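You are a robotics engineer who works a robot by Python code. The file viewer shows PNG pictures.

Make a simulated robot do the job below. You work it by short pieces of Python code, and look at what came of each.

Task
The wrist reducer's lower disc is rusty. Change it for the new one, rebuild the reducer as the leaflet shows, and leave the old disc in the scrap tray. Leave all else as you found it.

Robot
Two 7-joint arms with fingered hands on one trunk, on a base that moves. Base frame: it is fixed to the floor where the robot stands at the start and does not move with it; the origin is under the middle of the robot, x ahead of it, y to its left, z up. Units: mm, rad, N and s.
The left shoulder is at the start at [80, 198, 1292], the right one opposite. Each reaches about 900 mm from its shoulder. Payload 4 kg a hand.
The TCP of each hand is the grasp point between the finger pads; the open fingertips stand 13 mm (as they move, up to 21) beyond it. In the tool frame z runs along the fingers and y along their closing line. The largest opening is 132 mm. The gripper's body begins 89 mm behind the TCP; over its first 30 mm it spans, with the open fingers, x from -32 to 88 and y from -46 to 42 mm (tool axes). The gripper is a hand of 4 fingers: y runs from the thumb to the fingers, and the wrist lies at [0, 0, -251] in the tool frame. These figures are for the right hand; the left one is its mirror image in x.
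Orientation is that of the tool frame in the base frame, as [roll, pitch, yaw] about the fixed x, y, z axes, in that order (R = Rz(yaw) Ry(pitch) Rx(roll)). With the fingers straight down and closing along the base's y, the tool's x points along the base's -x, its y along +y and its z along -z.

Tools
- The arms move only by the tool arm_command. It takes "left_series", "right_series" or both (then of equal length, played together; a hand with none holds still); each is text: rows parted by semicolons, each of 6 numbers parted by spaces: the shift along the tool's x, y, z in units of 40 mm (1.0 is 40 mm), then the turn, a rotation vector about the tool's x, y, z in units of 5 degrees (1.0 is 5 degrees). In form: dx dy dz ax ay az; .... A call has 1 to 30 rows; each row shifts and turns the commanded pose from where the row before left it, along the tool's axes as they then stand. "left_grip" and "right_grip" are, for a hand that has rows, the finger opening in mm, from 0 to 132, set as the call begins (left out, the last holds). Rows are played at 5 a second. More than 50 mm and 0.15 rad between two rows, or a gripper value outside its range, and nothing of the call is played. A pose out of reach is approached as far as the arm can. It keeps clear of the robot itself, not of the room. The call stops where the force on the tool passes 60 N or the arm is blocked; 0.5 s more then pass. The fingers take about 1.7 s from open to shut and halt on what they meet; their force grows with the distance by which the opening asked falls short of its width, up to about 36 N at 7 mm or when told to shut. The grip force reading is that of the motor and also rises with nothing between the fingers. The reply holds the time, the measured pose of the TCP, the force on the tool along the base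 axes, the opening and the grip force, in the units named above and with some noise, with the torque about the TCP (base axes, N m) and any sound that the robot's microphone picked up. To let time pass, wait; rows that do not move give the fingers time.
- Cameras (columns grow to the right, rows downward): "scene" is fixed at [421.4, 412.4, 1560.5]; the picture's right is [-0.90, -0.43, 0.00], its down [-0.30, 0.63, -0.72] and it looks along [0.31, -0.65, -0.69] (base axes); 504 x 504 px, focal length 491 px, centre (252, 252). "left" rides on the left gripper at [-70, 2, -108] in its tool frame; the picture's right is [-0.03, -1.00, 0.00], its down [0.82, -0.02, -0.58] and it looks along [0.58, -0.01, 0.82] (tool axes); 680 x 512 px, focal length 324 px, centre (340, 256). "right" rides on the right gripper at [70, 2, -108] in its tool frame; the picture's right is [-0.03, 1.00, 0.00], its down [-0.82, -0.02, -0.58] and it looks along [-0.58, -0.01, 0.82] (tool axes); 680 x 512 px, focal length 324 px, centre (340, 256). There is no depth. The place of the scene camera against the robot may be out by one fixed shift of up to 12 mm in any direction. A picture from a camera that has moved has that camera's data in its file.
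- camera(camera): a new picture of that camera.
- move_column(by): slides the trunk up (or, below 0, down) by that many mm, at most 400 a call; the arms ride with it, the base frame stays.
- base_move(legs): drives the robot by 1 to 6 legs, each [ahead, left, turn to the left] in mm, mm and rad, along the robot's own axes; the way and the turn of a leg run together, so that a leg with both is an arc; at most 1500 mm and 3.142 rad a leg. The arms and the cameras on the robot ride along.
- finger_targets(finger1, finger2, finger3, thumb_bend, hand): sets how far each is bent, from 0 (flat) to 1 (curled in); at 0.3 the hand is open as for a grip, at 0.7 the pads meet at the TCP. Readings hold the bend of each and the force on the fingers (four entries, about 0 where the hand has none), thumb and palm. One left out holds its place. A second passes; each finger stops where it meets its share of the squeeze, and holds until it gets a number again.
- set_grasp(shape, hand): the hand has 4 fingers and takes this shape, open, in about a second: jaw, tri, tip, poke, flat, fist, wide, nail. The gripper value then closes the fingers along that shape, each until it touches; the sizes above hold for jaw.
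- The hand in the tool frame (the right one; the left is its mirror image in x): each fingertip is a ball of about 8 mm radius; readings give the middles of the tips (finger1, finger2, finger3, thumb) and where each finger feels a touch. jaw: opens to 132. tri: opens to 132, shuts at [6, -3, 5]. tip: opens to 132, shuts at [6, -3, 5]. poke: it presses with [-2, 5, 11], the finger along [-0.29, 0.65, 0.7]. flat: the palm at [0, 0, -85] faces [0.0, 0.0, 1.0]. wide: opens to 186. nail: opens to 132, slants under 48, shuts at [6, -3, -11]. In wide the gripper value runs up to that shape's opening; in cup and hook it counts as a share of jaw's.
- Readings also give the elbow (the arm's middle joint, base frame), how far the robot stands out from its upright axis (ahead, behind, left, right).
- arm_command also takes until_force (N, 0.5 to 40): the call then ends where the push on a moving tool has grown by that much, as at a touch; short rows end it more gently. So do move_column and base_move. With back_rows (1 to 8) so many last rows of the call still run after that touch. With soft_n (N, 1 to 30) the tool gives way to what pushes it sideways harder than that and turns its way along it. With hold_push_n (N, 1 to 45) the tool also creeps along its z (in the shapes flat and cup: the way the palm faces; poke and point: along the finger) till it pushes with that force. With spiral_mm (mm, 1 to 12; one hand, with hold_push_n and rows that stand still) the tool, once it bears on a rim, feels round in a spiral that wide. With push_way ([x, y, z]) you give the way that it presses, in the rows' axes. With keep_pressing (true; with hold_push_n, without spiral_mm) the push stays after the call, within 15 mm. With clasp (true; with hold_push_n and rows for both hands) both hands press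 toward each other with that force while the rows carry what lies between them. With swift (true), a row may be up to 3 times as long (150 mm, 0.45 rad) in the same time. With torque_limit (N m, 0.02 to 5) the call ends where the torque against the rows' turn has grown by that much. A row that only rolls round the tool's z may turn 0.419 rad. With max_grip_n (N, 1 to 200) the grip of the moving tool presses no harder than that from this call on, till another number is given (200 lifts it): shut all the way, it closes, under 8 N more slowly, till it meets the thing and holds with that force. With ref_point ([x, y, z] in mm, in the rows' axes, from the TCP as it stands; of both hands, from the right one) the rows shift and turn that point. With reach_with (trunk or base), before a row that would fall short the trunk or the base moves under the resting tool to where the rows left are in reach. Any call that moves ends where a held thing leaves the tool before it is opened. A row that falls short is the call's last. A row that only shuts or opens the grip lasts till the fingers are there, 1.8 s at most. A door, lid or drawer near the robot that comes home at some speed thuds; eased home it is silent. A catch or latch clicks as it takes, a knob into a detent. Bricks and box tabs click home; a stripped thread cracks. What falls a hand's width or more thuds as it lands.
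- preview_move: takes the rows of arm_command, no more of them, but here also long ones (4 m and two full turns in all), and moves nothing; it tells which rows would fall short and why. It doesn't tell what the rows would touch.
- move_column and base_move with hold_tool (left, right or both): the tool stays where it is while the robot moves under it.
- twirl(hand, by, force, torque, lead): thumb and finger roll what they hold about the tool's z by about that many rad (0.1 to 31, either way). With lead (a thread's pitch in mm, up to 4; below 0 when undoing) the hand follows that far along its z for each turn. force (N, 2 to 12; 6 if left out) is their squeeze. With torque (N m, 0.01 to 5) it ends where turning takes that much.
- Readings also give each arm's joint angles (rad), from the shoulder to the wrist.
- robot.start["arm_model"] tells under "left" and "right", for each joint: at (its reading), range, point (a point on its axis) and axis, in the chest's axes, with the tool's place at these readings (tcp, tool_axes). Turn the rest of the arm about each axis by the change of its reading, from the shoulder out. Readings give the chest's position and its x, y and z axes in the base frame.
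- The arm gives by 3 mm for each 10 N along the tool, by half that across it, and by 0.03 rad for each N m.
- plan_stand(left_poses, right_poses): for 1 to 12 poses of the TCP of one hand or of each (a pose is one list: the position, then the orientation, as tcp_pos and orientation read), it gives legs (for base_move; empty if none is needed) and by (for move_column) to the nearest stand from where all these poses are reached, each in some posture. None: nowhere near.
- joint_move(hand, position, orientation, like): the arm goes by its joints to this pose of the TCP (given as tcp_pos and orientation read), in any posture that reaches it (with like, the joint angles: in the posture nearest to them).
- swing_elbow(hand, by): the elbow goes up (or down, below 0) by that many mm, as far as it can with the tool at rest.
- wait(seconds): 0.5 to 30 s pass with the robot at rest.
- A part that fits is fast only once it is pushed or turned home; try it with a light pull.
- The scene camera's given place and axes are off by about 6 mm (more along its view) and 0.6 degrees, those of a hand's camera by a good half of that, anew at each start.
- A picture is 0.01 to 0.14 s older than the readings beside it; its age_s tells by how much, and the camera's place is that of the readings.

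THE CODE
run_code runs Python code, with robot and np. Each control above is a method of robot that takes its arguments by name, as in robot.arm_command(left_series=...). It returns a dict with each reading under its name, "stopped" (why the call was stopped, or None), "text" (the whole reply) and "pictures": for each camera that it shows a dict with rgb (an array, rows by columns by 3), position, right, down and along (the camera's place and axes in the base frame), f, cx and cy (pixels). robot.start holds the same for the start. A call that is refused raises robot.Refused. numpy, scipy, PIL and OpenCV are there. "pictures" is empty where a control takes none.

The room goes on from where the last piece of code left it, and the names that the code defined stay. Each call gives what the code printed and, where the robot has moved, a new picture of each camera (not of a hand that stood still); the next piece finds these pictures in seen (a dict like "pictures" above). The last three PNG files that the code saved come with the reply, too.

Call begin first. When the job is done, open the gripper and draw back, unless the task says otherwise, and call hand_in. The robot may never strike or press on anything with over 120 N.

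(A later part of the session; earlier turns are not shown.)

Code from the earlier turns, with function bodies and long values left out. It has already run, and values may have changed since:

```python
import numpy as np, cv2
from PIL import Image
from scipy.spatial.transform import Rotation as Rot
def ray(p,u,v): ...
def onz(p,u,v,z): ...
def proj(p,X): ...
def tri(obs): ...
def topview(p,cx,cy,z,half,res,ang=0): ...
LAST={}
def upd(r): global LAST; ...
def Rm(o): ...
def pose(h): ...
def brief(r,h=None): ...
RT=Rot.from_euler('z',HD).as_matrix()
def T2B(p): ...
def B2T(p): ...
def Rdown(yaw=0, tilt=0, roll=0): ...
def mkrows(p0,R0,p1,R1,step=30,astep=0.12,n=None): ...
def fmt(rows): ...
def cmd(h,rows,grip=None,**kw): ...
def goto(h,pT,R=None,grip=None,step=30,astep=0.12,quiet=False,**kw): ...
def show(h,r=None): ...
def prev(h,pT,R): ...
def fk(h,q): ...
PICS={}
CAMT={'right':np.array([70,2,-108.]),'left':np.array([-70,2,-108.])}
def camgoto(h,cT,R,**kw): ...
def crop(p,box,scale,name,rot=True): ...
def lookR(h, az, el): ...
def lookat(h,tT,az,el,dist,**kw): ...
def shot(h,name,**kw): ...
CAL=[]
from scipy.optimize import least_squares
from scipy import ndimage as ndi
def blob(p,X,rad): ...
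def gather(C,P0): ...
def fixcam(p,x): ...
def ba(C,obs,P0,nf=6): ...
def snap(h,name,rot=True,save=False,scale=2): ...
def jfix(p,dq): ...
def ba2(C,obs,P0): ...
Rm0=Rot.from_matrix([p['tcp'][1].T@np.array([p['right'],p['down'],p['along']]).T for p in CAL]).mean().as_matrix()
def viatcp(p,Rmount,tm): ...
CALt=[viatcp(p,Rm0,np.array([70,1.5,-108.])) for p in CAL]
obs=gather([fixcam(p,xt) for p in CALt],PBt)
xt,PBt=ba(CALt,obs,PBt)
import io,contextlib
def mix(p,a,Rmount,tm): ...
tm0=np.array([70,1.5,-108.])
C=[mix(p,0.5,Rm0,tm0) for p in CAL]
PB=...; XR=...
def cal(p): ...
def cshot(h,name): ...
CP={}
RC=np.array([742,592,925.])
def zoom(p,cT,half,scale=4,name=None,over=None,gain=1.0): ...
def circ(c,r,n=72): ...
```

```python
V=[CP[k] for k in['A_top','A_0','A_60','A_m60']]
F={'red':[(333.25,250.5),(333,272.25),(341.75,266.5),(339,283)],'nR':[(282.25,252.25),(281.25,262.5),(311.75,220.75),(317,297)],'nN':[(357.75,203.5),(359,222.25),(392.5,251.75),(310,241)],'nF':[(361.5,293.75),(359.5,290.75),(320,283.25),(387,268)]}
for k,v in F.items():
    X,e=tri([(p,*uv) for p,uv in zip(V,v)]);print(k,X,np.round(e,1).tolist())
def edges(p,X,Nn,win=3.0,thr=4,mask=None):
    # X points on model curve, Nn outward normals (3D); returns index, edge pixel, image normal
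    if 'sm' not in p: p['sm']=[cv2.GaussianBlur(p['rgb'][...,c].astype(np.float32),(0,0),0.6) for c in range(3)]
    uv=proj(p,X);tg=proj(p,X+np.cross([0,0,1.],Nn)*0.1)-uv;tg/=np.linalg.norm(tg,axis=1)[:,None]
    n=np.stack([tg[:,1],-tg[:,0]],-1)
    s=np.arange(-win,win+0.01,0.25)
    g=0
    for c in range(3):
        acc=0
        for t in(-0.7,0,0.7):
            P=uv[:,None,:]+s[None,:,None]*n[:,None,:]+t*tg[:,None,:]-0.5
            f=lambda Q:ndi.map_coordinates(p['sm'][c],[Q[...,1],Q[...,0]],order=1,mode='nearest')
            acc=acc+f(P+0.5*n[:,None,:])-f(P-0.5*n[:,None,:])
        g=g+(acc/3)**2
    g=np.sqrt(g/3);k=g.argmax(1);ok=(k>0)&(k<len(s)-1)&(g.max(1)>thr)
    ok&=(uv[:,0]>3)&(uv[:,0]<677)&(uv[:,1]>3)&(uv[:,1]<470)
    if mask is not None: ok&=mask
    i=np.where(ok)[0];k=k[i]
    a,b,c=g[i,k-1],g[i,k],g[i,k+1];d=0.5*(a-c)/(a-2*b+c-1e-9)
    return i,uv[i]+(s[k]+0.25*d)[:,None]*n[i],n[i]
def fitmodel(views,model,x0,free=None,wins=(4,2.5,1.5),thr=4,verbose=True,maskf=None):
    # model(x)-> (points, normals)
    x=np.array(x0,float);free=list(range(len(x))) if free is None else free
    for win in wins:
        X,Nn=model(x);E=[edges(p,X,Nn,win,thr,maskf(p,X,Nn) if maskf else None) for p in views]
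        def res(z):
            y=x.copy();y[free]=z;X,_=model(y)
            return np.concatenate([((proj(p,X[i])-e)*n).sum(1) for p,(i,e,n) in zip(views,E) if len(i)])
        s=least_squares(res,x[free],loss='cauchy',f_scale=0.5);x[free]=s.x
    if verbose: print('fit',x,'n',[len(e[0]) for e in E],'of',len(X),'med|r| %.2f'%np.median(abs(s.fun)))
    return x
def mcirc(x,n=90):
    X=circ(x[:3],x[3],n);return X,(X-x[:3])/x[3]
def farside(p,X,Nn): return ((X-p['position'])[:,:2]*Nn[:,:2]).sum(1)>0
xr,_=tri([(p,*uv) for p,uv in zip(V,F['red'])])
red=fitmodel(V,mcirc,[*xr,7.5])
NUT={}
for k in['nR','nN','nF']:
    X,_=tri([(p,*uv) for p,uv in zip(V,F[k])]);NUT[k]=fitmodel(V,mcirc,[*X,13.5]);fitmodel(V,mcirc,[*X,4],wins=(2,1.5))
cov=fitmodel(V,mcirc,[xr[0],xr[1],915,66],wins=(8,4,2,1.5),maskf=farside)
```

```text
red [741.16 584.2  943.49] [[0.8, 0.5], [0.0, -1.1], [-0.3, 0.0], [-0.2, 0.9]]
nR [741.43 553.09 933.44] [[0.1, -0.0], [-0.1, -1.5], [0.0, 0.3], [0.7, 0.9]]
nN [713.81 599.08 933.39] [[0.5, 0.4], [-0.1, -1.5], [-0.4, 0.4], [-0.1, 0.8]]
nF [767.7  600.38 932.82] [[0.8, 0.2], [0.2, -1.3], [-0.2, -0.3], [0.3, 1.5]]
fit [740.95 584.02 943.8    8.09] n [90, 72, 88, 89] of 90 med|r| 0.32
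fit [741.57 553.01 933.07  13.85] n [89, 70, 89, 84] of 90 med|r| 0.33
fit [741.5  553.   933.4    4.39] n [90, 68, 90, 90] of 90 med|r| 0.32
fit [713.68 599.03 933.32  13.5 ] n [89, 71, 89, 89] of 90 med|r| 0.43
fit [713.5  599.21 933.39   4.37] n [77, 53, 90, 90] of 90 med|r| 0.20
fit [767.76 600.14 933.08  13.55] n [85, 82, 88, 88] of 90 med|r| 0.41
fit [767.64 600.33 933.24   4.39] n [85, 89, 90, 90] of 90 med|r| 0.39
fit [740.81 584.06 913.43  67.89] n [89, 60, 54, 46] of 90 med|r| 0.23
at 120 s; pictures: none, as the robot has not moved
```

```python
C0=np.array([740.9,584.1])
goto('right',[700,540,1030],Rdown(0,0))
for az,el,d in[(-90,10,280),(-70,10,280),(-60,15,300),(-45,15,300)]:
    print(az,el,lookat('left',[700,540,1060],az,el,d,dry=True)[:250])
for sh in['tip','nail','tri','jaw']:
    r=upd(robot.set_grasp(shape=sh,hand='right'));print(sh,r['right_width'],r['right_fingertips'],r['right_bend'])
    for g in(100,60,30,15):
        r=cmd('right',[np.zeros(6)],g);print('  ',g,r['right_width'],r['right_fingertips'])
```

```text
right T=[ 699.32  536.91 1029.1 ] yaw=-0.3 zax=[0.003, 0.001, -1.0] F=[-0.1 -0.4 -0.1] M=[ 0.04  0.01 -0.02] w=185.1 gf=0.1 stop=None
[ 702.    690.02 1081.09]
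-90 10 left hand would fall short: row 10 (row 10: joint 3, 5 at its end (1 is at the shoulder); short by 14.0 mm and 0.087 rad; another posture of the arm reaches the last pose; with reach_with the robot looks for a place from which the rows are in reach)

[ 650.57  681.66 1081.09]
-70 10 left hand would fall short: row 9, 10 (row 9: joint 5 at its end (1 is at the shoulder); short by 4.0 mm and 0.017 rad; another posture of the arm reaches the last pose; with reach_with the robot looks for a place from which the rows are in reach)
le
[ 618.27  685.57 1099.26]
-60 15 every row is in reach
left fingertips at the last pose, as now bent (base frame): [[749.0, 367.0, 1097.0], [751.0, 339.0, 1120.0], [957.0, 358.0, 1121.0], [951.0, 386.0, 1099.0]]
[ 583.37  659.45 1099.26]
-45 15 every row is in reach
left fingertips at the last pose, as now bent (base frame): [[707.0, 331.0, 1096.0], [716.0, 304.0, 1119.0], [909.0, 375.0, 1121.0], [897.0, 401.0, 1098.0]]
tip 131.9 [[17.7, 75.0, 4.8], [-16.9, 74.9, 5.1], [-18.2, -74.6, 4.9], [18.1, -74.0, 4.7]] [0.29, 0.29, 0.29, 0.15]
   100 96.6 [[17.8, 55.9, 4.7], [-17.1, 57.7, 4.7], [-18.1, -57.3, 5.2], [17.9, -58.2, 5.6]]
   60 59.8 [[17.5, 37.1, 5.4], [-18.0, 36.5, 4.8], [-17.4, -37.3, 4.8], [17.0, -37.6, 5.0]]
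   30 26.8 [[17.9, 20.3, 5.0], [-18.1, 20.2, 4.6], [-17.9, -20.1, 4.4], [18.0, -21.8, 4.6]]
   15 15.2 [[18.1, 15.4, 6.2], [-18.5, 15.6, 4.8], [-17.6, -15.4, 5.6], [17.6, -15.0, 4.9]]
nail 124.9 [[18.4, 72.9, 6.4], [-17.3, 72.9, 6.0], [-18.2, -72.7, 6.4], [18.4, -72.7, 6.0]] [0.31, 0.31, 0.31, 0.32]
   100 97.4 [[17.9, 58.0, 6.0], [-18.6, 58.1, 5.3], [-18.6, -58.6, 5.0], [17.9, -57.7, 5.1]]
   60 58.7 [[18.4, 29.4, -4.2], [-18.4, 28.8, -3.8], [-18.1, -29.2, -4.6], [17.3, -32.4, -1.9]]
   30 31.4 [[17.3, 23.0, -11.0], [-18.7, 22.2, -11.2], [-18.0, -23.5, -10.6], [18.2, -23.8, -11.1]]
   15 14.0 [[18.6, 11.3, -11.7], [-18.4, 11.8, -12.2], [-18.2, -12.6, -11.6], [17.9, -14.6, -11.9]]
tri 126.8 [[18.4, 74.2, 6.3], [-18.4, 72.5, 6.2], [-17.8, -73.1, 6.0], [17.9, -74.0, 6.0]] [0.3, 0.31, 0.31, 0.32]
   100 97.5 [[17.3, 54.9, 5.9], [-18.1, 55.2, 6.7], [-17.8, -55.1, 5.7], [17.9, -57.5, 5.3]]
   60 59.5 [[18.5, 37.1, 5.2], [-17.8, 37.4, 5.3], [-18.5, -36.7, 5.3], [18.3, -38.1, 5.5]]
   30 28.7 [[18.4, 19.5, 4.1], [-18.2, 19.5, 3.7], [-18.0, -18.9, 3.8], [18.0, -21.8, 4.4]]
   15 13.2 [[17.9, 5.0, 0.3], [-17.9, 7.5, 2.1], [-17.9, -7.5, 2.7], [18.6, -9.4, 2.7]]
jaw 124.9 [[17.3, 73.4, 5.5], [-18.2, 72.1, 6.5], [-18.4, -71.7, 5.5], [17.8, -72.7, 5.9]] [0.31, 0.31, 0.31, 0.32]
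   100 94.4 [[18.4, 55.2, 5.7], [-17.5, 54.2, 6.8], [-18.0, -54.9, 5.6], [18.6, -56.8, 6.1]]
   60 58.4 [[17.9, 36.6, 6.0], [-17.8, 37.1, 4.9], [-18.5, -37.8, 5.1], [18.8, -38.3, 5.5]]
   30 26.7 [[17.8, 21.7, 4.8], [-18.2, 19.7, 5.0], [-17.6, -20.2, 5.2], [17.6, -22.1, 5.5]]
   15 14.9 [[18.2, 12.8, 4.5], [-17.5, 13.8, 4.1], [-18.8, -14.1, 3.9], [17.5, -13.9, 4.3]]
at 148 s; pictures: scene, right
```

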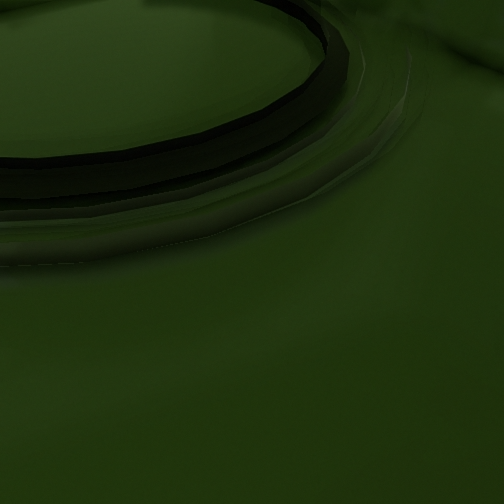

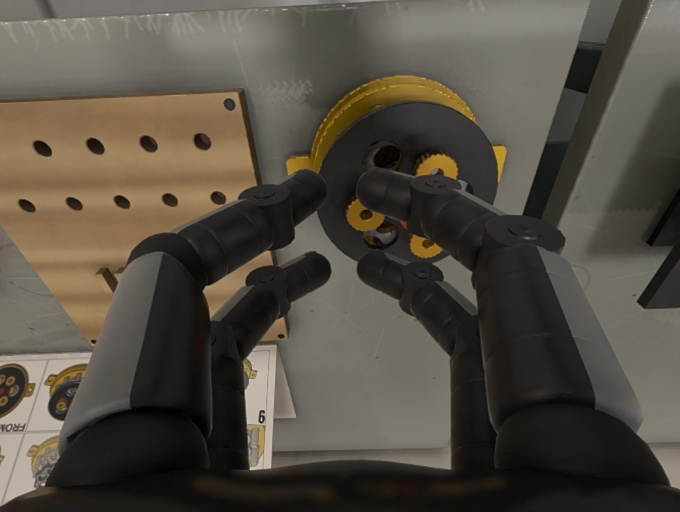

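```python
goto('right',[700,540,1030],Rdown(np.radians(-60),0))
lookat('left',[700,540,1040],-60,15,290)
ims=[]
for sh,g in[('jaw',16),('nail',16),('jaw',90),('nail',40)]:
    upd(robot.set_grasp(shape=sh,hand='right'));cmd('right',[np.zeros(6)]*3,g)
    p=cshot('left','fing_%s%d'%(sh,g));print(LAST['right_width'],LAST['right_fingertips'])
    tp,Rp=pose('right');tips=B2T(tp+np.array(LAST['right_fingertips'])@Rp.T)
    ims.append(zoom(p,B2T(tp)+[0,0,20],100,3,over=[(tips,(255,0,0))],gain=1.6))
Image.fromarray(np.vstack([np.hstack(ims[:2]),np.hstack(ims[2:])])).save('a.png')
```

```text
right T=[ 701.62  541.64 1031.3 ] yaw=-60.1 zax=[-0.004, 0.001, -1.0] F=[ 0.1 -1.2 -0.3] M=[-0.01  0.    0.02] w=14.9 gf=0.1 stop=None
left T=[ 625.47  675.23 1078.7 ] yaw=120.0 zax=[0.325, -0.548, -0.771] F=[-0.4 -0.3  0.3] M=[0.04 0.04 0.01] w=185.0 gf=0.1 stop=None
16.3 [[18.0, 16.6, 4.6], [-18.1, 15.9, 4.6], [-18.3, -15.6, 5.1], [18.6, -15.9, 5.0]]
14.8 [[17.9, 16.3, -11.6], [-18.2, 15.6, -10.1], [-18.4, -16.0, -10.8], [17.8, -16.3, -10.8]]
86.4 [[17.6, 51.4, 6.2], [-18.2, 53.3, 5.2], [-17.6, -52.7, 4.6], [17.9, -52.1, 3.9]]
38.6 [[17.9, 28.6, -10.8], [-17.6, 28.5, -10.7], [-17.8, -27.9, -11.5], [18.7, -28.3, -10.1]]
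at 170 s; pictures: scene, right, left, a.png
```

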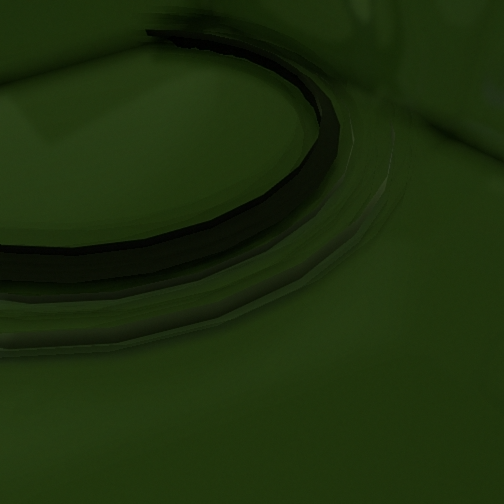

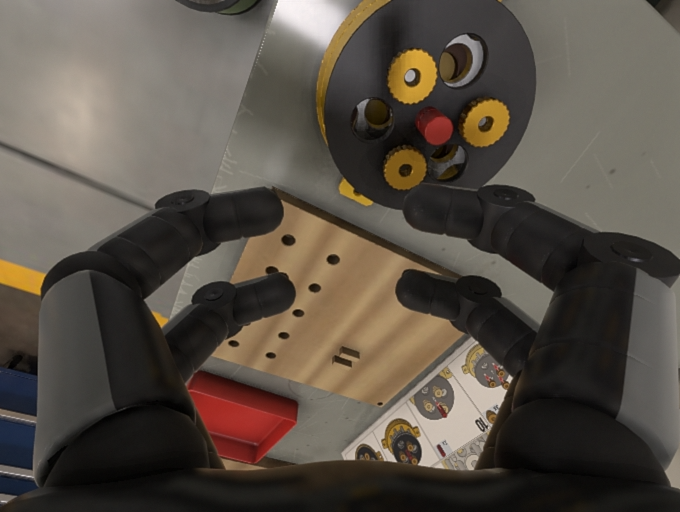

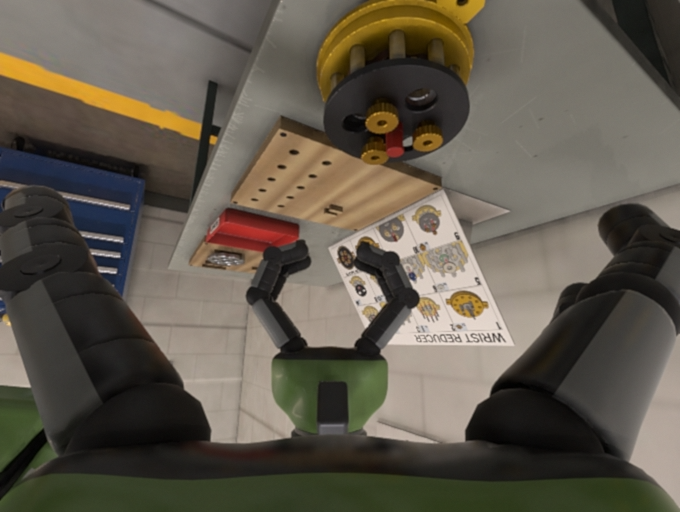

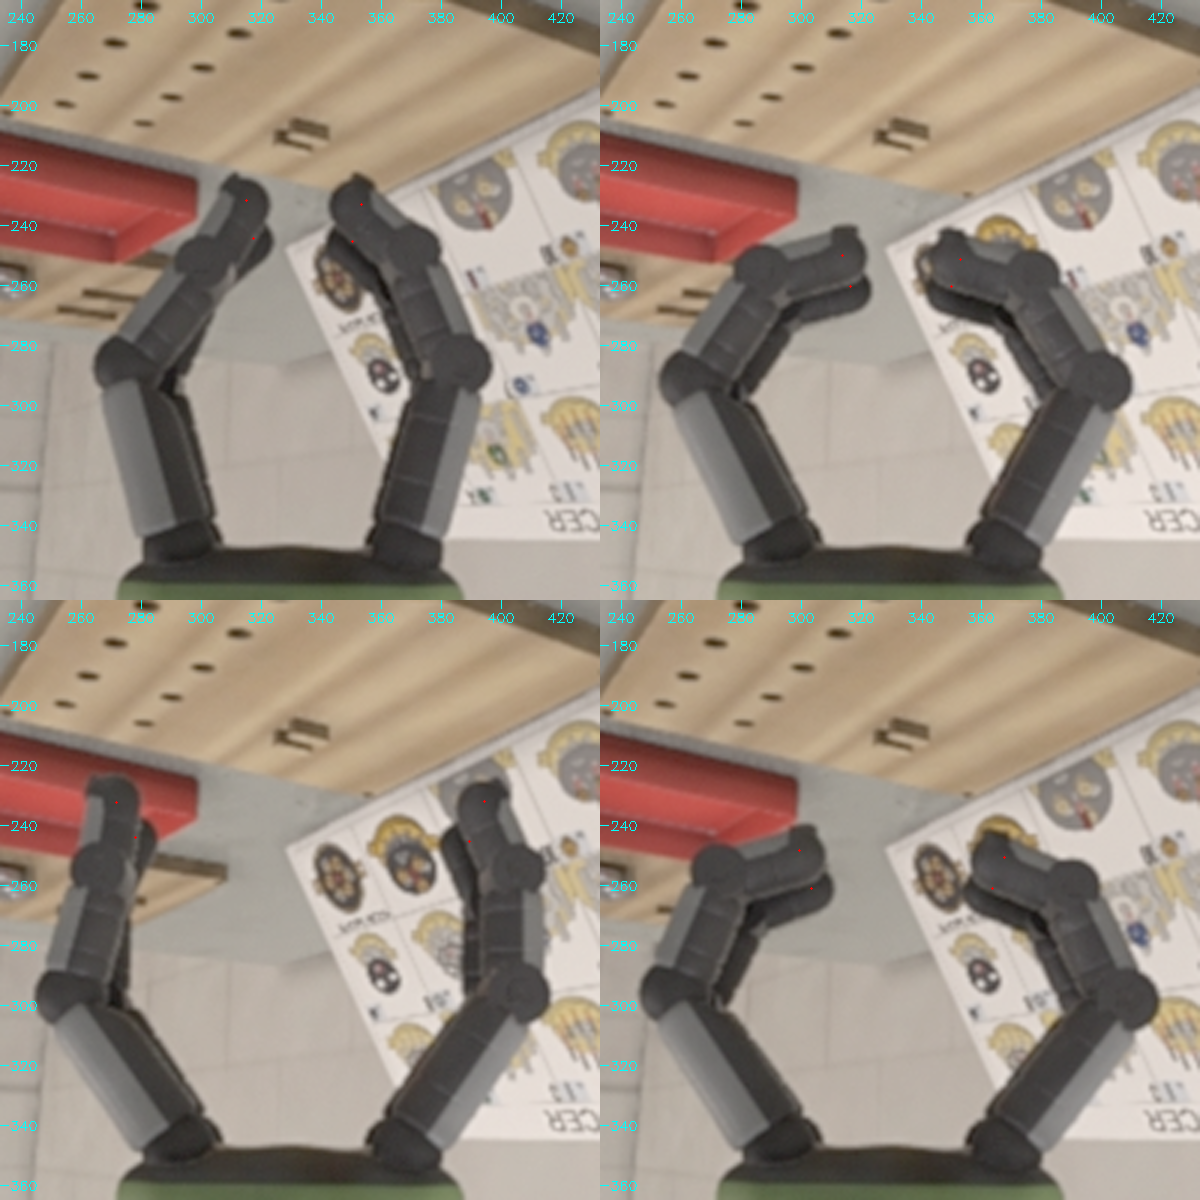

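```python
goto('left',[600,760,1090],lookR('left',np.radians(-45),np.radians(25)))
upd(robot.set_grasp(shape='jaw',hand='right'))
def tcp_for(pt,R,off):  # TCP (table) so that tool point off is at pt
    return np.array(pt,float)-B2T(R@np.array(off,float))
Rc=Rdown(np.radians(-29))
goto('right',tcp_for([*C0,985],Rc,[18,0,5]),Rc,grip=70)
def est(p):  # blended TCP in table frame from a picture
    q=mix(p,0.5,Rm0,tm0);Rc_=np.array([q['right'],q['down'],q['along']]).T;R=Rc_@Rm0.T
    return B2T(q['position']-R@tm0),RT.T@R
NUTC={k:np.r_[C0+31.05*np.array([np.cos(np.radians(a)),np.sin(np.radians(a))]),933.3] for k,a in dict(nR=-88.9,nF=31.1,nN=151.1).items()}
def m_full(x):
    parts=[mcirc([*C0,913.4,67.9],120),mcirc([*C0,943.7,8.05],30)]+[mcirc([*c,4.38],30) for c in NUTC.values()]
    return np.vstack([a for a,b in parts])+x[:3],np.vstack([b for a,b in parts])
def mk_full(p,X,Nn):
    m=np.ones(len(X),bool);m[:120]=farside(p,X,Nn)[:120];return m
for i in range(9):
    if i>0:
        d=[0,0,0] if i<3 else ([0.5,0,0] if i<6 else [-0.5,0,0])
        cmd('right',[np.r_[pose('right')[1].T@T2B(d)/40,0,0,0]])
    p=cshot('right','t');e,_=est(PICS['t'])
    x=fitmodel([p],m_full,[0,0,0],verbose=False,maskf=mk_full)
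    print(i,'read',B2T(pose('right')[0]),'blend',e,'vis',e-x)
```

```text
left T=[ 599.34  760.08 1087.9 ] yaw=134.8 zax=[0.352, -0.357, -0.865] F=[-0.7  0.5 -0.3] M=[ 0.    0.01 -0.02] w=185.0 gf=0.2 stop=None
right T=[759.17 574.59 989.5 ] yaw=-28.9 zax=[0.0, -0.008, -1.0] F=[ 1.  -0.3  0.3] M=[-0.   -0.01 -0.03] w=56.9 gf=0.0 stop=None
0 read [756.93 574.64 989.6 ] blend [757.52 575.09 989.52] vis [757.65 575.5  989.48]
1 read [756.98 574.55 989.6 ] blend [757.54 575.04 989.52] vis [757.58 575.47 989.58]
2 read [756.98 574.55 989.6 ] blend [757.53 575.04 989.51] vis [757.61 575.47 989.53]
3 read [756.98 574.55 989.6 ] blend [757.58 575.06 989.52] vis [757.62 575.47 989.54]
4 read [756.98 574.55 989.6 ] blend [757.58 575.06 989.51] vis [757.61 575.48 989.54]
5 read [756.98 574.55 989.6 ] blend [757.53 575.04 989.51] vis [757.61 575.47 989.53]
6 read [757.16 574.64 989.2 ] blend [757.19 574.41 988.79] vis [757.26 575.43 988.83]
7 read [756.11 575.69 988.9 ] blend [756.28 575.94 989.13] vis [756.65 575.42 989.38]
8 read [755.97 577.17 989.5 ] blend [755.75 576.42 989.68] vis [755.54 576.16 989.7 ]
at 182 s; pictures: scene, right, left
```

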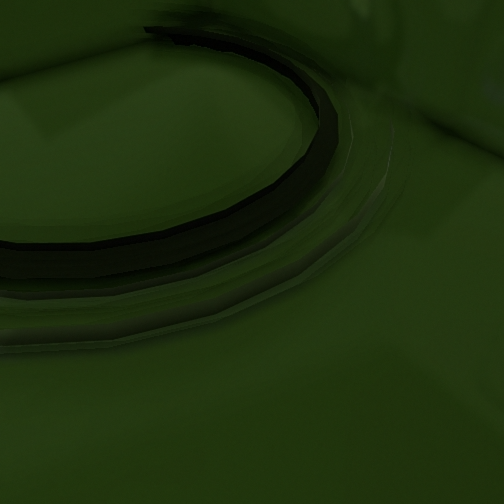

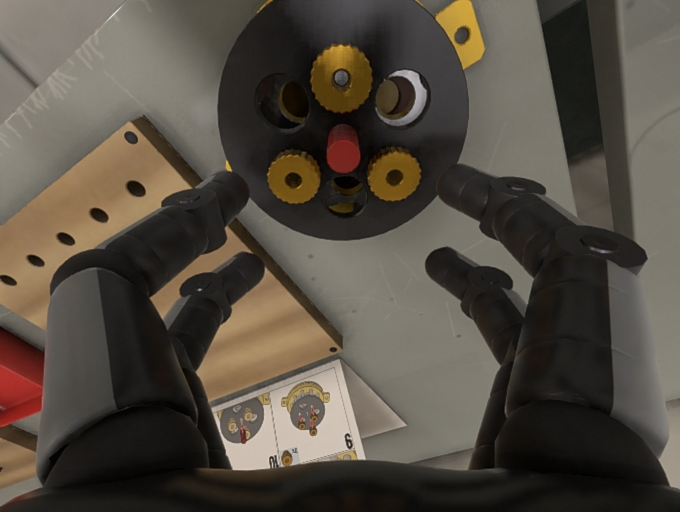

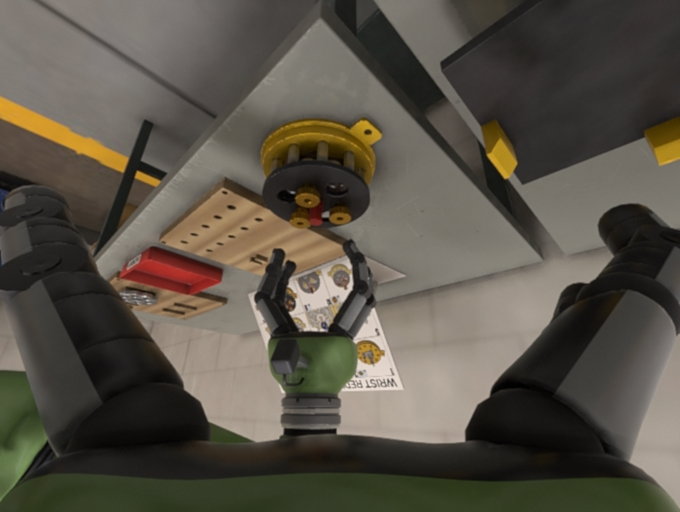

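```python
def rel(h,dT,grip=None,n=1,extra=0,**kw):
    return cmd(h,[np.r_[pose(h)[1].T@T2B(dT)/40/n,0,0,0]]*n+[np.zeros(6)]*extra,grip,**kw)
acc=np.zeros(3);base=None
for d in [[0,0,0]]+[[1,0,0]]*4+[[-1,0,0]]*4+[[0,0.4,0]]*6+[[0,-0.4,0]]*6+[[0,0,-1]]*3+[[0,0,1]]*3+[[10,0,0],[-10,0,0],[0,10,0],[0,-10,0]]:
    rel('right',d);acc+=d
    p=cshot('right','t');e,_=est(PICS['t'])
    x=fitmodel([p],m_full,[0,0,0],verbose=False,maskf=mk_full)
    v=e-x
    if base is None: base=v
    print('cmd',acc,'vis',v-base,'read',B2T(pose('right')[0])-base,'blend',e-base,LAST['chest position'])
```

```text
cmd [0. 0. 0.] vis [0. 0. 0.] read [ 0.39  0.97 -0.23] blend [ 0.18  0.21 -0.05] [517.0, 528.4, 1409.9]
cmd [1. 0. 0.] vis [ 1.07  0.06 -0.63] read [ 1.22 -1.74 -0.53] blend [ 1.25 -0.63 -0.71] [517.0, 528.4, 1409.9]
cmd [2. 0. 0.] vis [ 2.61 -0.43  0.05] read [ 3.57 -2.51 -1.03] blend [ 3.6  -1.89  0.1 ] [517.0, 528.4, 1409.9]
cmd [3. 0. 0.] vis [ 3.59 -0.33  0.35] read [ 3.88 -0.82  1.07] blend [ 3.76 -0.84  0.38] [517.0, 528.4, 1409.9]
cmd [4. 0. 0.] vis [ 4.47 -0.31 -0.12] read [4.62 0.42 0.17] blend [ 3.95 -0.05 -0.37] [517.0, 528.4, 1409.9]
cmd [3. 0. 0.] vis [ 4.08 -0.33  0.19] read [ 5.27 -0.71  0.37] blend [ 4.11 -0.64 -0.13] [517.1, 528.3, 1409.9]
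cmd [2. 0. 0.] vis [ 2.7  -1.04  0.02] read [ 3.1  -1.51 -1.33] blend [ 3.07 -1.78 -0.9 ] [517.0, 528.4, 1409.9]
cmd [1. 0. 0.] vis [ 1.52 -0.67 -0.28] read [ 1.56 -0.36  0.67] blend [ 1.21 -0.93  0.5 ] [517.0, 528.4, 1409.9]
cmd [0. 0. 0.] vis [ 0.64 -0.75  0.45] read [ 0.89 -2.44  0.37] blend [ 1.   -1.48  0.29] [517.0, 528.4, 1409.9]
cmd [0.  0.4 0. ] vis [ 0.64 -0.72  0.44] read [ 0.98 -2.4   0.37] blend [ 1.03 -1.46  0.28] [517.0, 528.4, 1409.9]
cmd [0.  0.8 0. ] vis [0.04 0.18 0.39] read [-0.1  -0.81  1.07] blend [ 0.26 -0.14  0.89] [517.0, 528.4, 1409.9]
cmd [0.  1.2 0. ] vis [ 0.34  0.9  -0.26] read [ 1.4   0.45 -1.13] blend [ 1.17  0.85 -0.21] [517.1, 528.4, 1409.9]
cmd [0.  1.6 0. ] vis [ 0.28  0.81 -0.24] read [ 1.31  0.41 -1.03] blend [ 1.1   0.76 -0.15] [517.0, 528.4, 1409.9]
cmd [0. 2. 0.] vis [ 0.28  0.82 -0.24] read [ 1.31  0.41 -1.03] blend [ 1.15  0.79 -0.15] [517.0, 528.4, 1409.9]
cmd [0.  2.4 0. ] vis [0.56 1.59 0.09] read [ 1.55  1.07 -0.73] blend [1.37 1.5  0.2 ] [517.0, 528.4, 1409.9]
cmd [0. 2. 0.] vis [0.18 1.68 0.4 ] read [0.66 1.09 1.37] blend [0.8  0.83 0.91] [517.0, 528.4, 1409.9]
cmd [0.  1.6 0. ] vis [0.19 0.99 0.06] read [ 0.57 -0.83 -0.33] blend [0.08 0.12 0.15] [517.0, 528.4, 1409.9]
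cmd [0.  1.2 0. ] vis [0.25 0.99 0.03] read [ 0.7  -0.87 -0.43] blend [0.19 0.12 0.05] [517.0, 528.4, 1409.9]
cmd [0.  0.8 0. ] vis [0.63 0.29 0.33] read [ 0.65 -1.23  0.07] blend [ 0.95 -0.73  0.21] [517.0, 528.4, 1409.9]
cmd [0.  0.4 0. ] vis [0.63 0.26 0.29] read [ 0.65 -1.23  0.07] blend [ 0.97 -0.78  0.16] [517.0, 528.4, 1409.9]
cmd [0. 0. 0.] vis [ 0.71 -0.33 -0.12] read [ 0.89 -0.57  0.87] blend [ 0.97 -0.06  0.21] [517.0, 528.4, 1409.9]
cmd [ 0.  0. -1.] vis [ 0.25 -0.42 -0.82] read [ 0.54 -1.94 -0.63] blend [ 0.84 -1.18 -0.92] [517.0, 528.4, 1409.9]
cmd [ 0.  0. -2.] vis [-0.14 -0.36 -1.44] read [-0.08 -1.57 -0.83] blend [-0.12 -1.06 -0.95] [517.0, 528.4, 1409.9]
cmd [ 0.  0. -3.] vis [-0.12 -1.05 -2.85] read [-1.49 -2.57 -1.73] blend [-0.48 -1.78 -2.45] [517.0, 528.4, 1409.9]
cmd [ 0.  0. -2.] vis [ 0.76 -0.98 -2.04] read [ 0.91 -1.55 -2.03] blend [ 0.94 -1.26 -2.15] [517.0, 528.4, 1409.9]
cmd [ 0.  0. -1.] vis [ 0.31 -0.96 -0.69] read [ 1.52 -2.15 -1.33] blend [ 1.3  -1.58 -1.  ] [517.0, 528.4, 1409.9]
cmd [0. 0. 0.] vis [ 0.73 -1.56 -0.3 ] read [ 0.92 -2.76 -1.13] blend [ 1.16 -2.42 -1.06] [517.0, 528.4, 1409.9]
cmd [10.  0.  0.] vis [10.61 -0.12  0.44] read [10.76 -0.89  1.07] blend [11.19 -1.22  0.14] [517.8, 527.5, 1405.5]
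cmd [0. 0. 0.] vis [0.41 0.05 0.9 ] read [ 0.92 -0.88  0.47] blend [ 1.03 -0.    0.76] [517.5, 527.6, 1405.5]
cmd [ 0. 10.  0.] vis [0.58 9.49 0.65] read [0.14 9.47 0.27] blend [ 0.65  9.42 -0.22] [517.7, 527.7, 1405.5]
cmd [0. 0. 0.] vis [ 1.71 -0.67  0.48] read [ 1.3  -1.92  0.07] blend [ 0.99 -1.77  0.27] [517.7, 527.6, 1405.5]
at 216 s; pictures: scene
```

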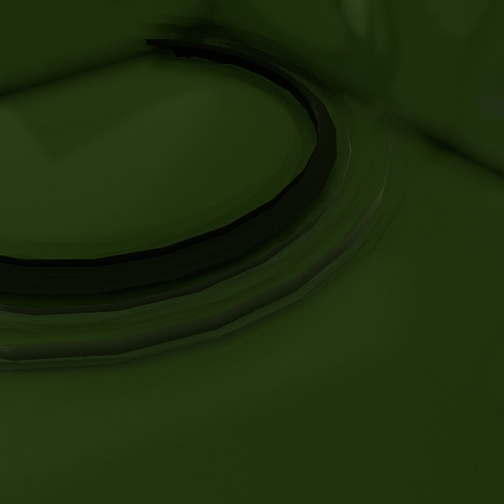

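```python
CMD={}
def resync(h):
    if h=='right':
        cshot0(h,'_s');e,R=est(PICS['_s']);CMD[h]=[T2B(e),RT@R,2]
    else:
        upd(robot.wait(seconds=0.5));p,R=pose(h);CMD[h]=[p,R,1]
def cshot0(h,name,w=0.5):
    upd(robot.wait(seconds=w));snap(h,name);CP[name]=cal(PICS[name]);return CP[name]
def cupdate(h,p,R,wt=1):
    c=CMD[h];g=wt/(c[2]+wt)
    if np.linalg.norm(p-c[0])>5: print('!! pose off command by',B2T(p-c[0])); return
    c[0]=c[0]+g*(p-c[0]);c[1]=c[1]@Rot.from_rotvec(g*Rot.from_matrix(c[1].T@R).as_rotvec()).as_matrix();c[2]=min(c[2]+wt,8)
def cshot(h,name,learn=False):
    q=cshot0(h,name)
    if h=='right' and learn:
        e,R=est(PICS[name]);cupdate(h,T2B(e),RT@R,2)
    return q
def cpos(h='right'): return B2T(CMD[h][0])
def mv(h,pT=None,R=None,grip=None,d=None,step=30,astep=0.12,extra=0,quiet=False,learn=False,**kw):
    p0,R0,n=CMD[h];R=R0 if R is None else R
    p1=T2B(pT) if pT is not None else p0+T2B(d if d is not None else [0,0,0])
    rows=mkrows(p0,R0,p1,R,step,astep)+[np.zeros(6)]*extra
    for i in range(0,len(rows),30):
        r=cmd(h,rows[i:i+30],grip,**kw)
        if r['stopped']: break
    if r['stopped'] or any(k in kw for k in('hold_push_n','soft_n','spiral_mm')):
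        if r['stopped']: print('STOP:',r['stopped'])
        resync(h)
    else:
        CMD[h]=[p1,R,n]
        if np.linalg.norm(pose(h)[0]-p1)>6: print('!! short?',B2T(pose(h)[0]-p1),[l for l in r['text'].split('\n') if ':' not in l or 'short' in l])
        if learn: cshot(h,'_l',True)
    if not quiet: show(h,r)
    return r
def fingers(h='right'):
    print('  w',LAST[h+'_width'],'gf',LAST[h+'_finger_force'],'ff',LAST[h+'_finger forces'],'tips',LAST[h+'_fingertips'])
def mforce(h='right',t=0.8):
    r=upd(robot.wait(seconds=t));return B2T(r[h+'_mean force'])
resync('right');resync('left')
mv('right',tcp_for([*C0,985],Rc,[18,0,5]),Rc,learn=True)
mv('right',[730,400,960],Rc,grip=24,learn=True)
p=cshot('right','t',True);fingers()
e,R=est(PICS['t'])
def ballsil(p,c,r=8,n=40):
    a=c-p['position'];D=np.linalg.norm(a);a/=D;b=np.cross(a,[0,0,1.]);b/=np.linalg.norm(b);c2=np.cross(a,b)
    t=np.arange(n)*2*np.pi/n;rr=r*np.sqrt(1-r*r/D/D)
    return c-a*r*r/D+rr*(np.outer(np.cos(t),b)+np.outer(np.sin(t),c2))
tips=e+np.array(LAST['right_fingertips'])@R.T
zoom(p,e,110,5,'a',over=[(ballsil(p,t),(255,0,0)) for t in tips],gain=1.5);
```

```text
right T=[757.51 576.24 989.6 ] yaw=-29.0 zax=[0.001, 0.004, -1.0] F=[ 0.8  0.3 -0.1] M=[-0.01  0.02  0.02] w=70.3 gf=0.1 stop=None
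right T=[729.32 399.94 961.1 ] yaw=-29.1 zax=[-0.0, 0.004, -1.0] F=[ 0.3 -0.4 -0.5] M=[ 0.01  0.   -0.01] w=23.8 gf=0.1 stop=None
  w 23.8 gf 0.0 ff [0.0, 0.0, 0.0, 0.0, 0.0, 0.0] tips [[18.3, 20.1, 5.3], [-18.2, 19.1, 5.4], [-17.3, -19.3, 5.4], [18.5, -20.0, 5.5]]
at 221 s; pictures: scene, right, a.png
```

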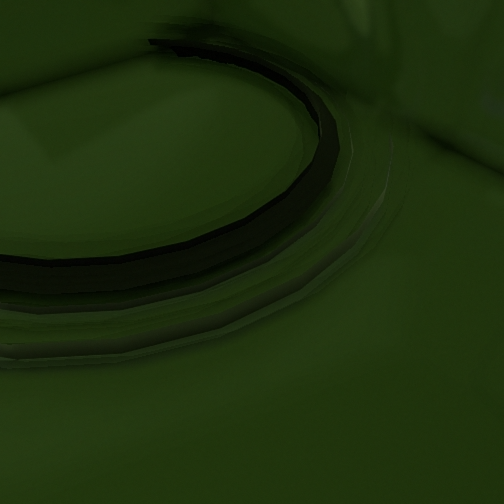

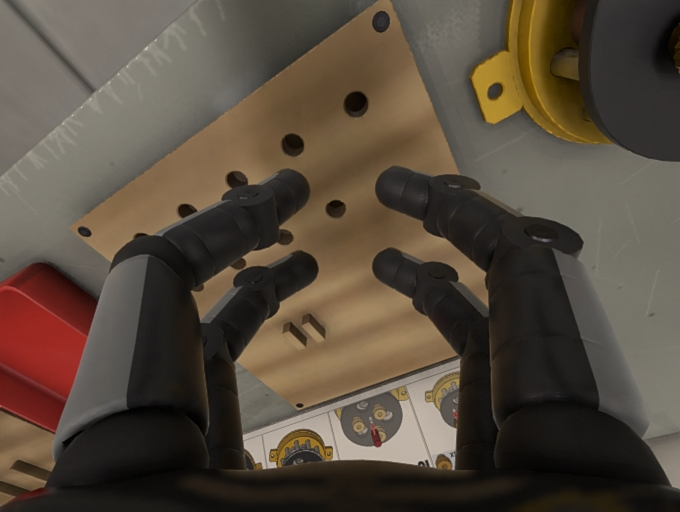

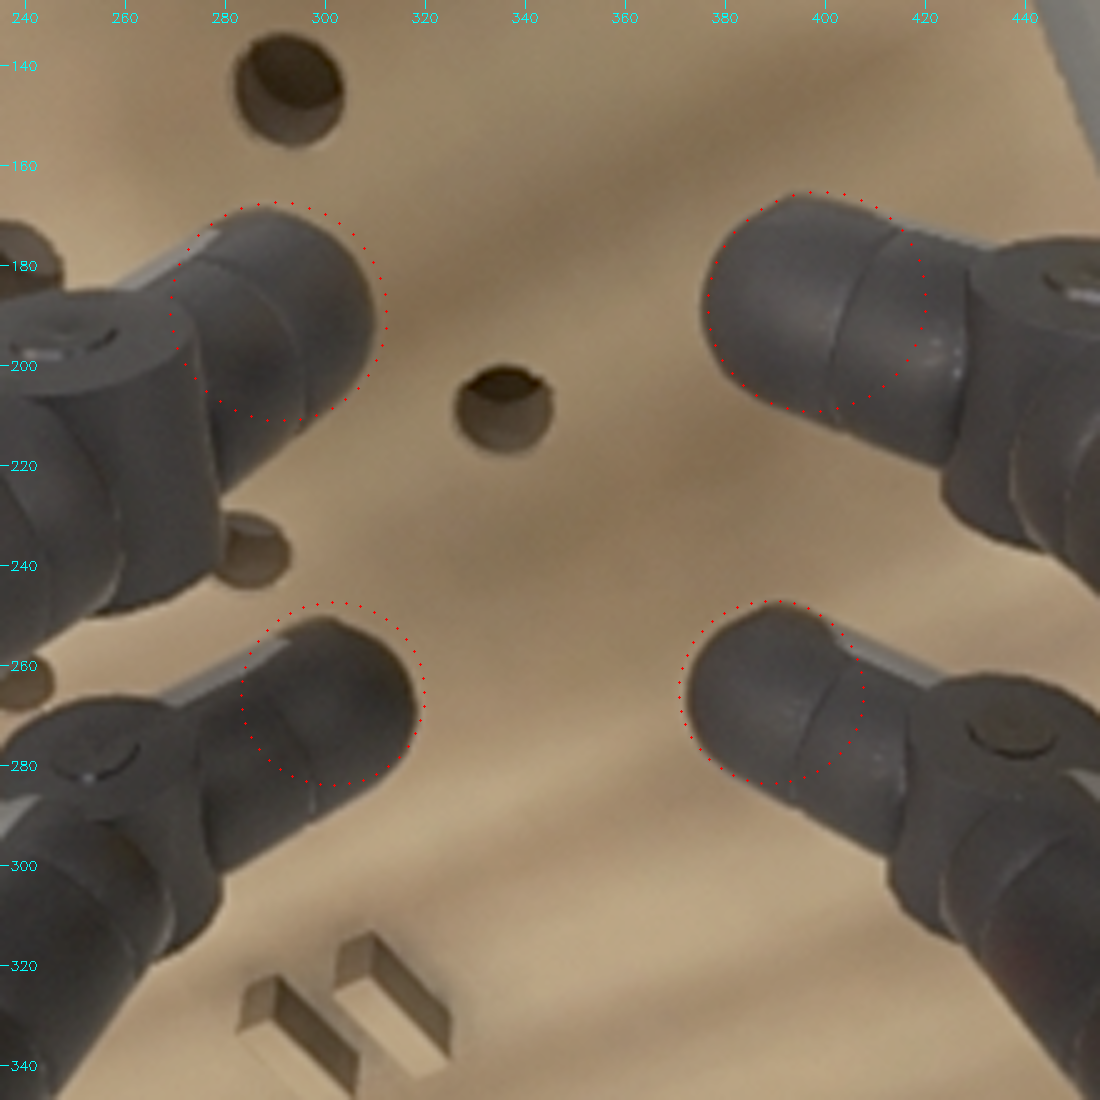

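```python
mv('right',[810,400,895],Rc,grip=20,learn=True)
print(mforce())
r=mv('right',d=[0,0,-20],step=1.0,until_force=2.0);print(r['text'])
print(cpos(),mforce());fingers()
for i in range(4):
    mv('right',d=[0,0,0.7],quiet=True);print(cpos(),mforce(),LAST['right_finger forces'])
mv('right',d=[0,0,60])
```

```text
right T=[808.09 401.88 894.5 ] yaw=-29.0 zax=[0.003, -0.0, -1.0] F=[ 0.2 -0.4 -0.3] M=[-0.04  0.   -0.03] w=19.4 gf=0.1 stop=None
[-0.19 -0.27 -0.31]
STOP: stopped in row 13 (right hand): the force on the tool changed by as much as was asked; the commanded pose now lies on the row's line, as far along as the tool got
right T=[810.45 399.23 885.  ] yaw=-29.0 zax=[0.003, -0.0, -1.0] F=[-0.2  0.4  0.7] M=[-0.02  0.01  0.  ] w=21.0 gf=0.1 stop=stopped in row 13 (right hand): the force on the tool changed by as much as was asked; the commanded pose now lies on the row's line, as far along as the tool got
time: 226.6
left_tcp_pos: [866.1, 431.8, 1086.8]
left_orientation: [3.141, -0.521, -1.221]
left_ft_force: [-0.4, 0.0, -0.6]
left_moment: [0.02, -0.02, -0.03]
left_width: 185.0
left_finger_force: 0.1
left_shape: wide
left_bend: [0.01, 0.01, 0.01, 0.0]
left_finger forces: [0.0, 0.1, 0.0, 0.0, 0.0, 0.0]
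left_fingertips: [[-17.9, 102.7, -12.8], [18.3, 102.5, -13.1], [17.9, -103.1, -13.2], [-17.7, -99.9, -13.6]]
left_joint angles: [-0.236, -0.735, 0.88, 2.196, 2.515, 2.382, 0.278]
left_elbow: [631.4, 707.8, 1117.9]
right_tcp_pos: [903.4, 16.0, 884.9]
right_orientation: [3.14, 0.001, 2.195]
right_ft_force: [0.1, -0.6, 0.1]
right_moment: [0.01, 0.03, 0.02]
right_width: 21.0
right_finger_force: 0.1
right_shape: jaw
right_bend: [0.64, 0.64, 0.64, 0.64]
right_finger forces: [0.3, 0.0, 0.1, 0.0, 0.1, 0.1]
right_fingertips: [[18.3, 18.0, 5.0], [-18.2, 17.3, 4.6], [-17.7, -17.1, 5.1], [18.3, -17.4, 4.6]]
right_joint angles: [0.195, 0.278, 0.536, 0.819, 2.484, 1.993, 1.215]
right_elbow: [654.2, 201.2, 1153.7]
right joints allow a turn about the tool's z of: [1.745, -4.363]
trunk travel left (down, up): [-815.0, 25.0]
robot x, y, heading: [514.8, 531.3, -0.45]
stands out: [633.0, 275.0, 288.0, 359.0]
chest position: [517.0, 528.0, 1405.2]
chest axes: [[0.9013, -0.4331, -0.0019], [0.4331, 0.9013, 0.0004], [0.0015, -0.0012, 1.0]]
stopped in row 13 (right hand): the force on the tool changed by as much as was asked; the commanded pose now lies on the row's line, as far along as the tool got
[810.65 399.2  884.98] [ 0.1  -0.22  0.2 ]
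  w 21.0 gf 0.1 ff [0.0, 0.0, 0.1, 0.0, 0.0, 0.0] tips [[18.3, 18.0, 5.0], [-18.2, 17.3, 4.6], [-17.7, -17.1, 5.1], [18.3, -17.4, 4.6]]
[810.65 399.2  885.68] [0.11 0.15 0.19] [0.0, 0.0, 0.1, 0.0, 0.1, 0.0]
[810.65 399.2  886.38] [ 0.16 -0.12  0.12] [0.1, 0.1, 0.0, 0.0, 0.1, 0.0]
[810.65 399.2  887.08] [-0.24 -0.32 -0.1 ] [0.0, 0.0, 0.1, 0.1, 0.0, 0.0]
[810.65 399.2  887.78] [ 0.02 -0.14  0.14] [0.0, 0.0, 0.1, 0.1, 0.0, 0.0]
right T=[811.02 400.6  946.3 ] yaw=-29.0 zax=[0.004, -0.001, -1.0] F=[-0.8  0.4  0.1] M=[-0.02  0.02  0.01] w=21.0 gf=0.1 stop=None
at 234 s; pictures: scene, right
```

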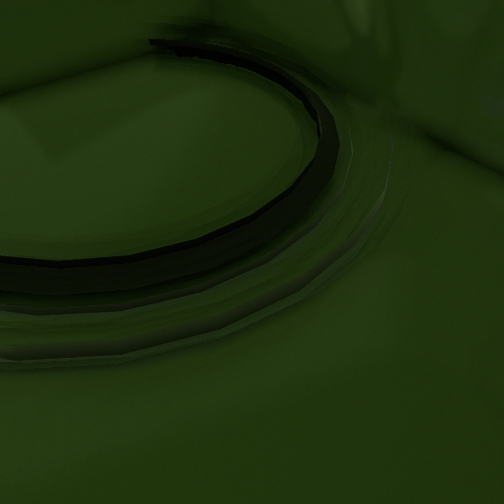

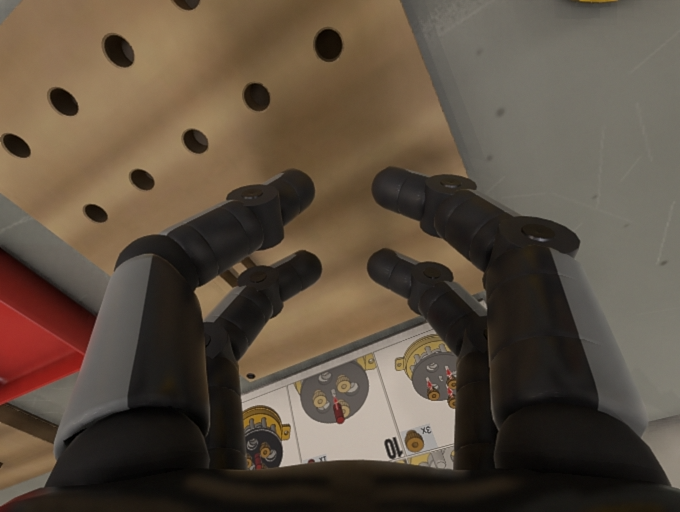

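```python
NP=np.array([18,0,5.])
Rcap=Rdown(np.radians(31.1),np.radians(25))
mv('right',[730,480,1010],Rcap,learn=True)
mv('right',tcp_for([*C0,965],Rcap,NP),Rcap,grip=25,learn=True)
def mvcam(h,tT,az,el,dist,**kw):
    R=lookR(h,np.radians(az),np.radians(el))
    a=np.array([np.cos(np.radians(el))*np.cos(np.radians(az)),np.cos(np.radians(el))*np.sin(np.radians(az)),-np.sin(np.radians(el))])
    pT=np.array(tT,float)-a*dist-B2T(R@CAMT[h])
    t=prev(h,pT,R)
    if not t.startswith('every'): print('NOT MOVED',pT,t[:300]); return None
    return mv(h,pT,R,**kw)
mvcam('left',[741,584,940],-45,12,270)
def vis(model=m_full,maskf=mk_full,name='t',wins=(4,2.5,1.5)):
    p=cshot('right',name,True);e,R=est(PICS[name])
    x=fitmodel([p],model,[0,0,0],verbose=False,maskf=maskf,wins=wins)
    p['off']=x
    return p,e-x,R,x
p,e,R,x=vis();print('pinch at',e+R@NP,'offset',x)
zoom(p,[*C0,935],130,4,'a',over=[(m_full(x)[0],(0,255,0))],gain=1.3)
q=cshot('left','t2');zoom(q,[*C0,940],90,6,'b',gain=1.4);
```

```text
right T=[ 729.38  481.98 1009.9 ] yaw=31.2 zax=[0.356, 0.22, -0.908] F=[ 0.4 -0.4  0.1] M=[-0.03 -0.01 -0.01] w=21.0 gf=0.0 stop=None
right T=[753.48 591.36 977.5 ] yaw=31.1 zax=[0.359, 0.219, -0.907] F=[ 0.5  0.3 -0.1] M=[-0.03 -0.03  0.02] w=25.0 gf=0.1 stop=None
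NOT MOVED [643.83 684.   964.24] left hand would fall short: row 8, 9, 10 (row 8: joint 4, 5 at its end (1 is at the shoulder); short by 9.0 mm and 0.017 rad; another posture of the arm reaches the last pose; with reach_with the robot looks for a place from which the rows are in reach)
left fingertips at the last pose, as now bent 
pinch at [740.09 583.01 964.93] offset [1.09 0.75 0.75]
at 240 s; pictures: scene, right, a.png, b.png
```

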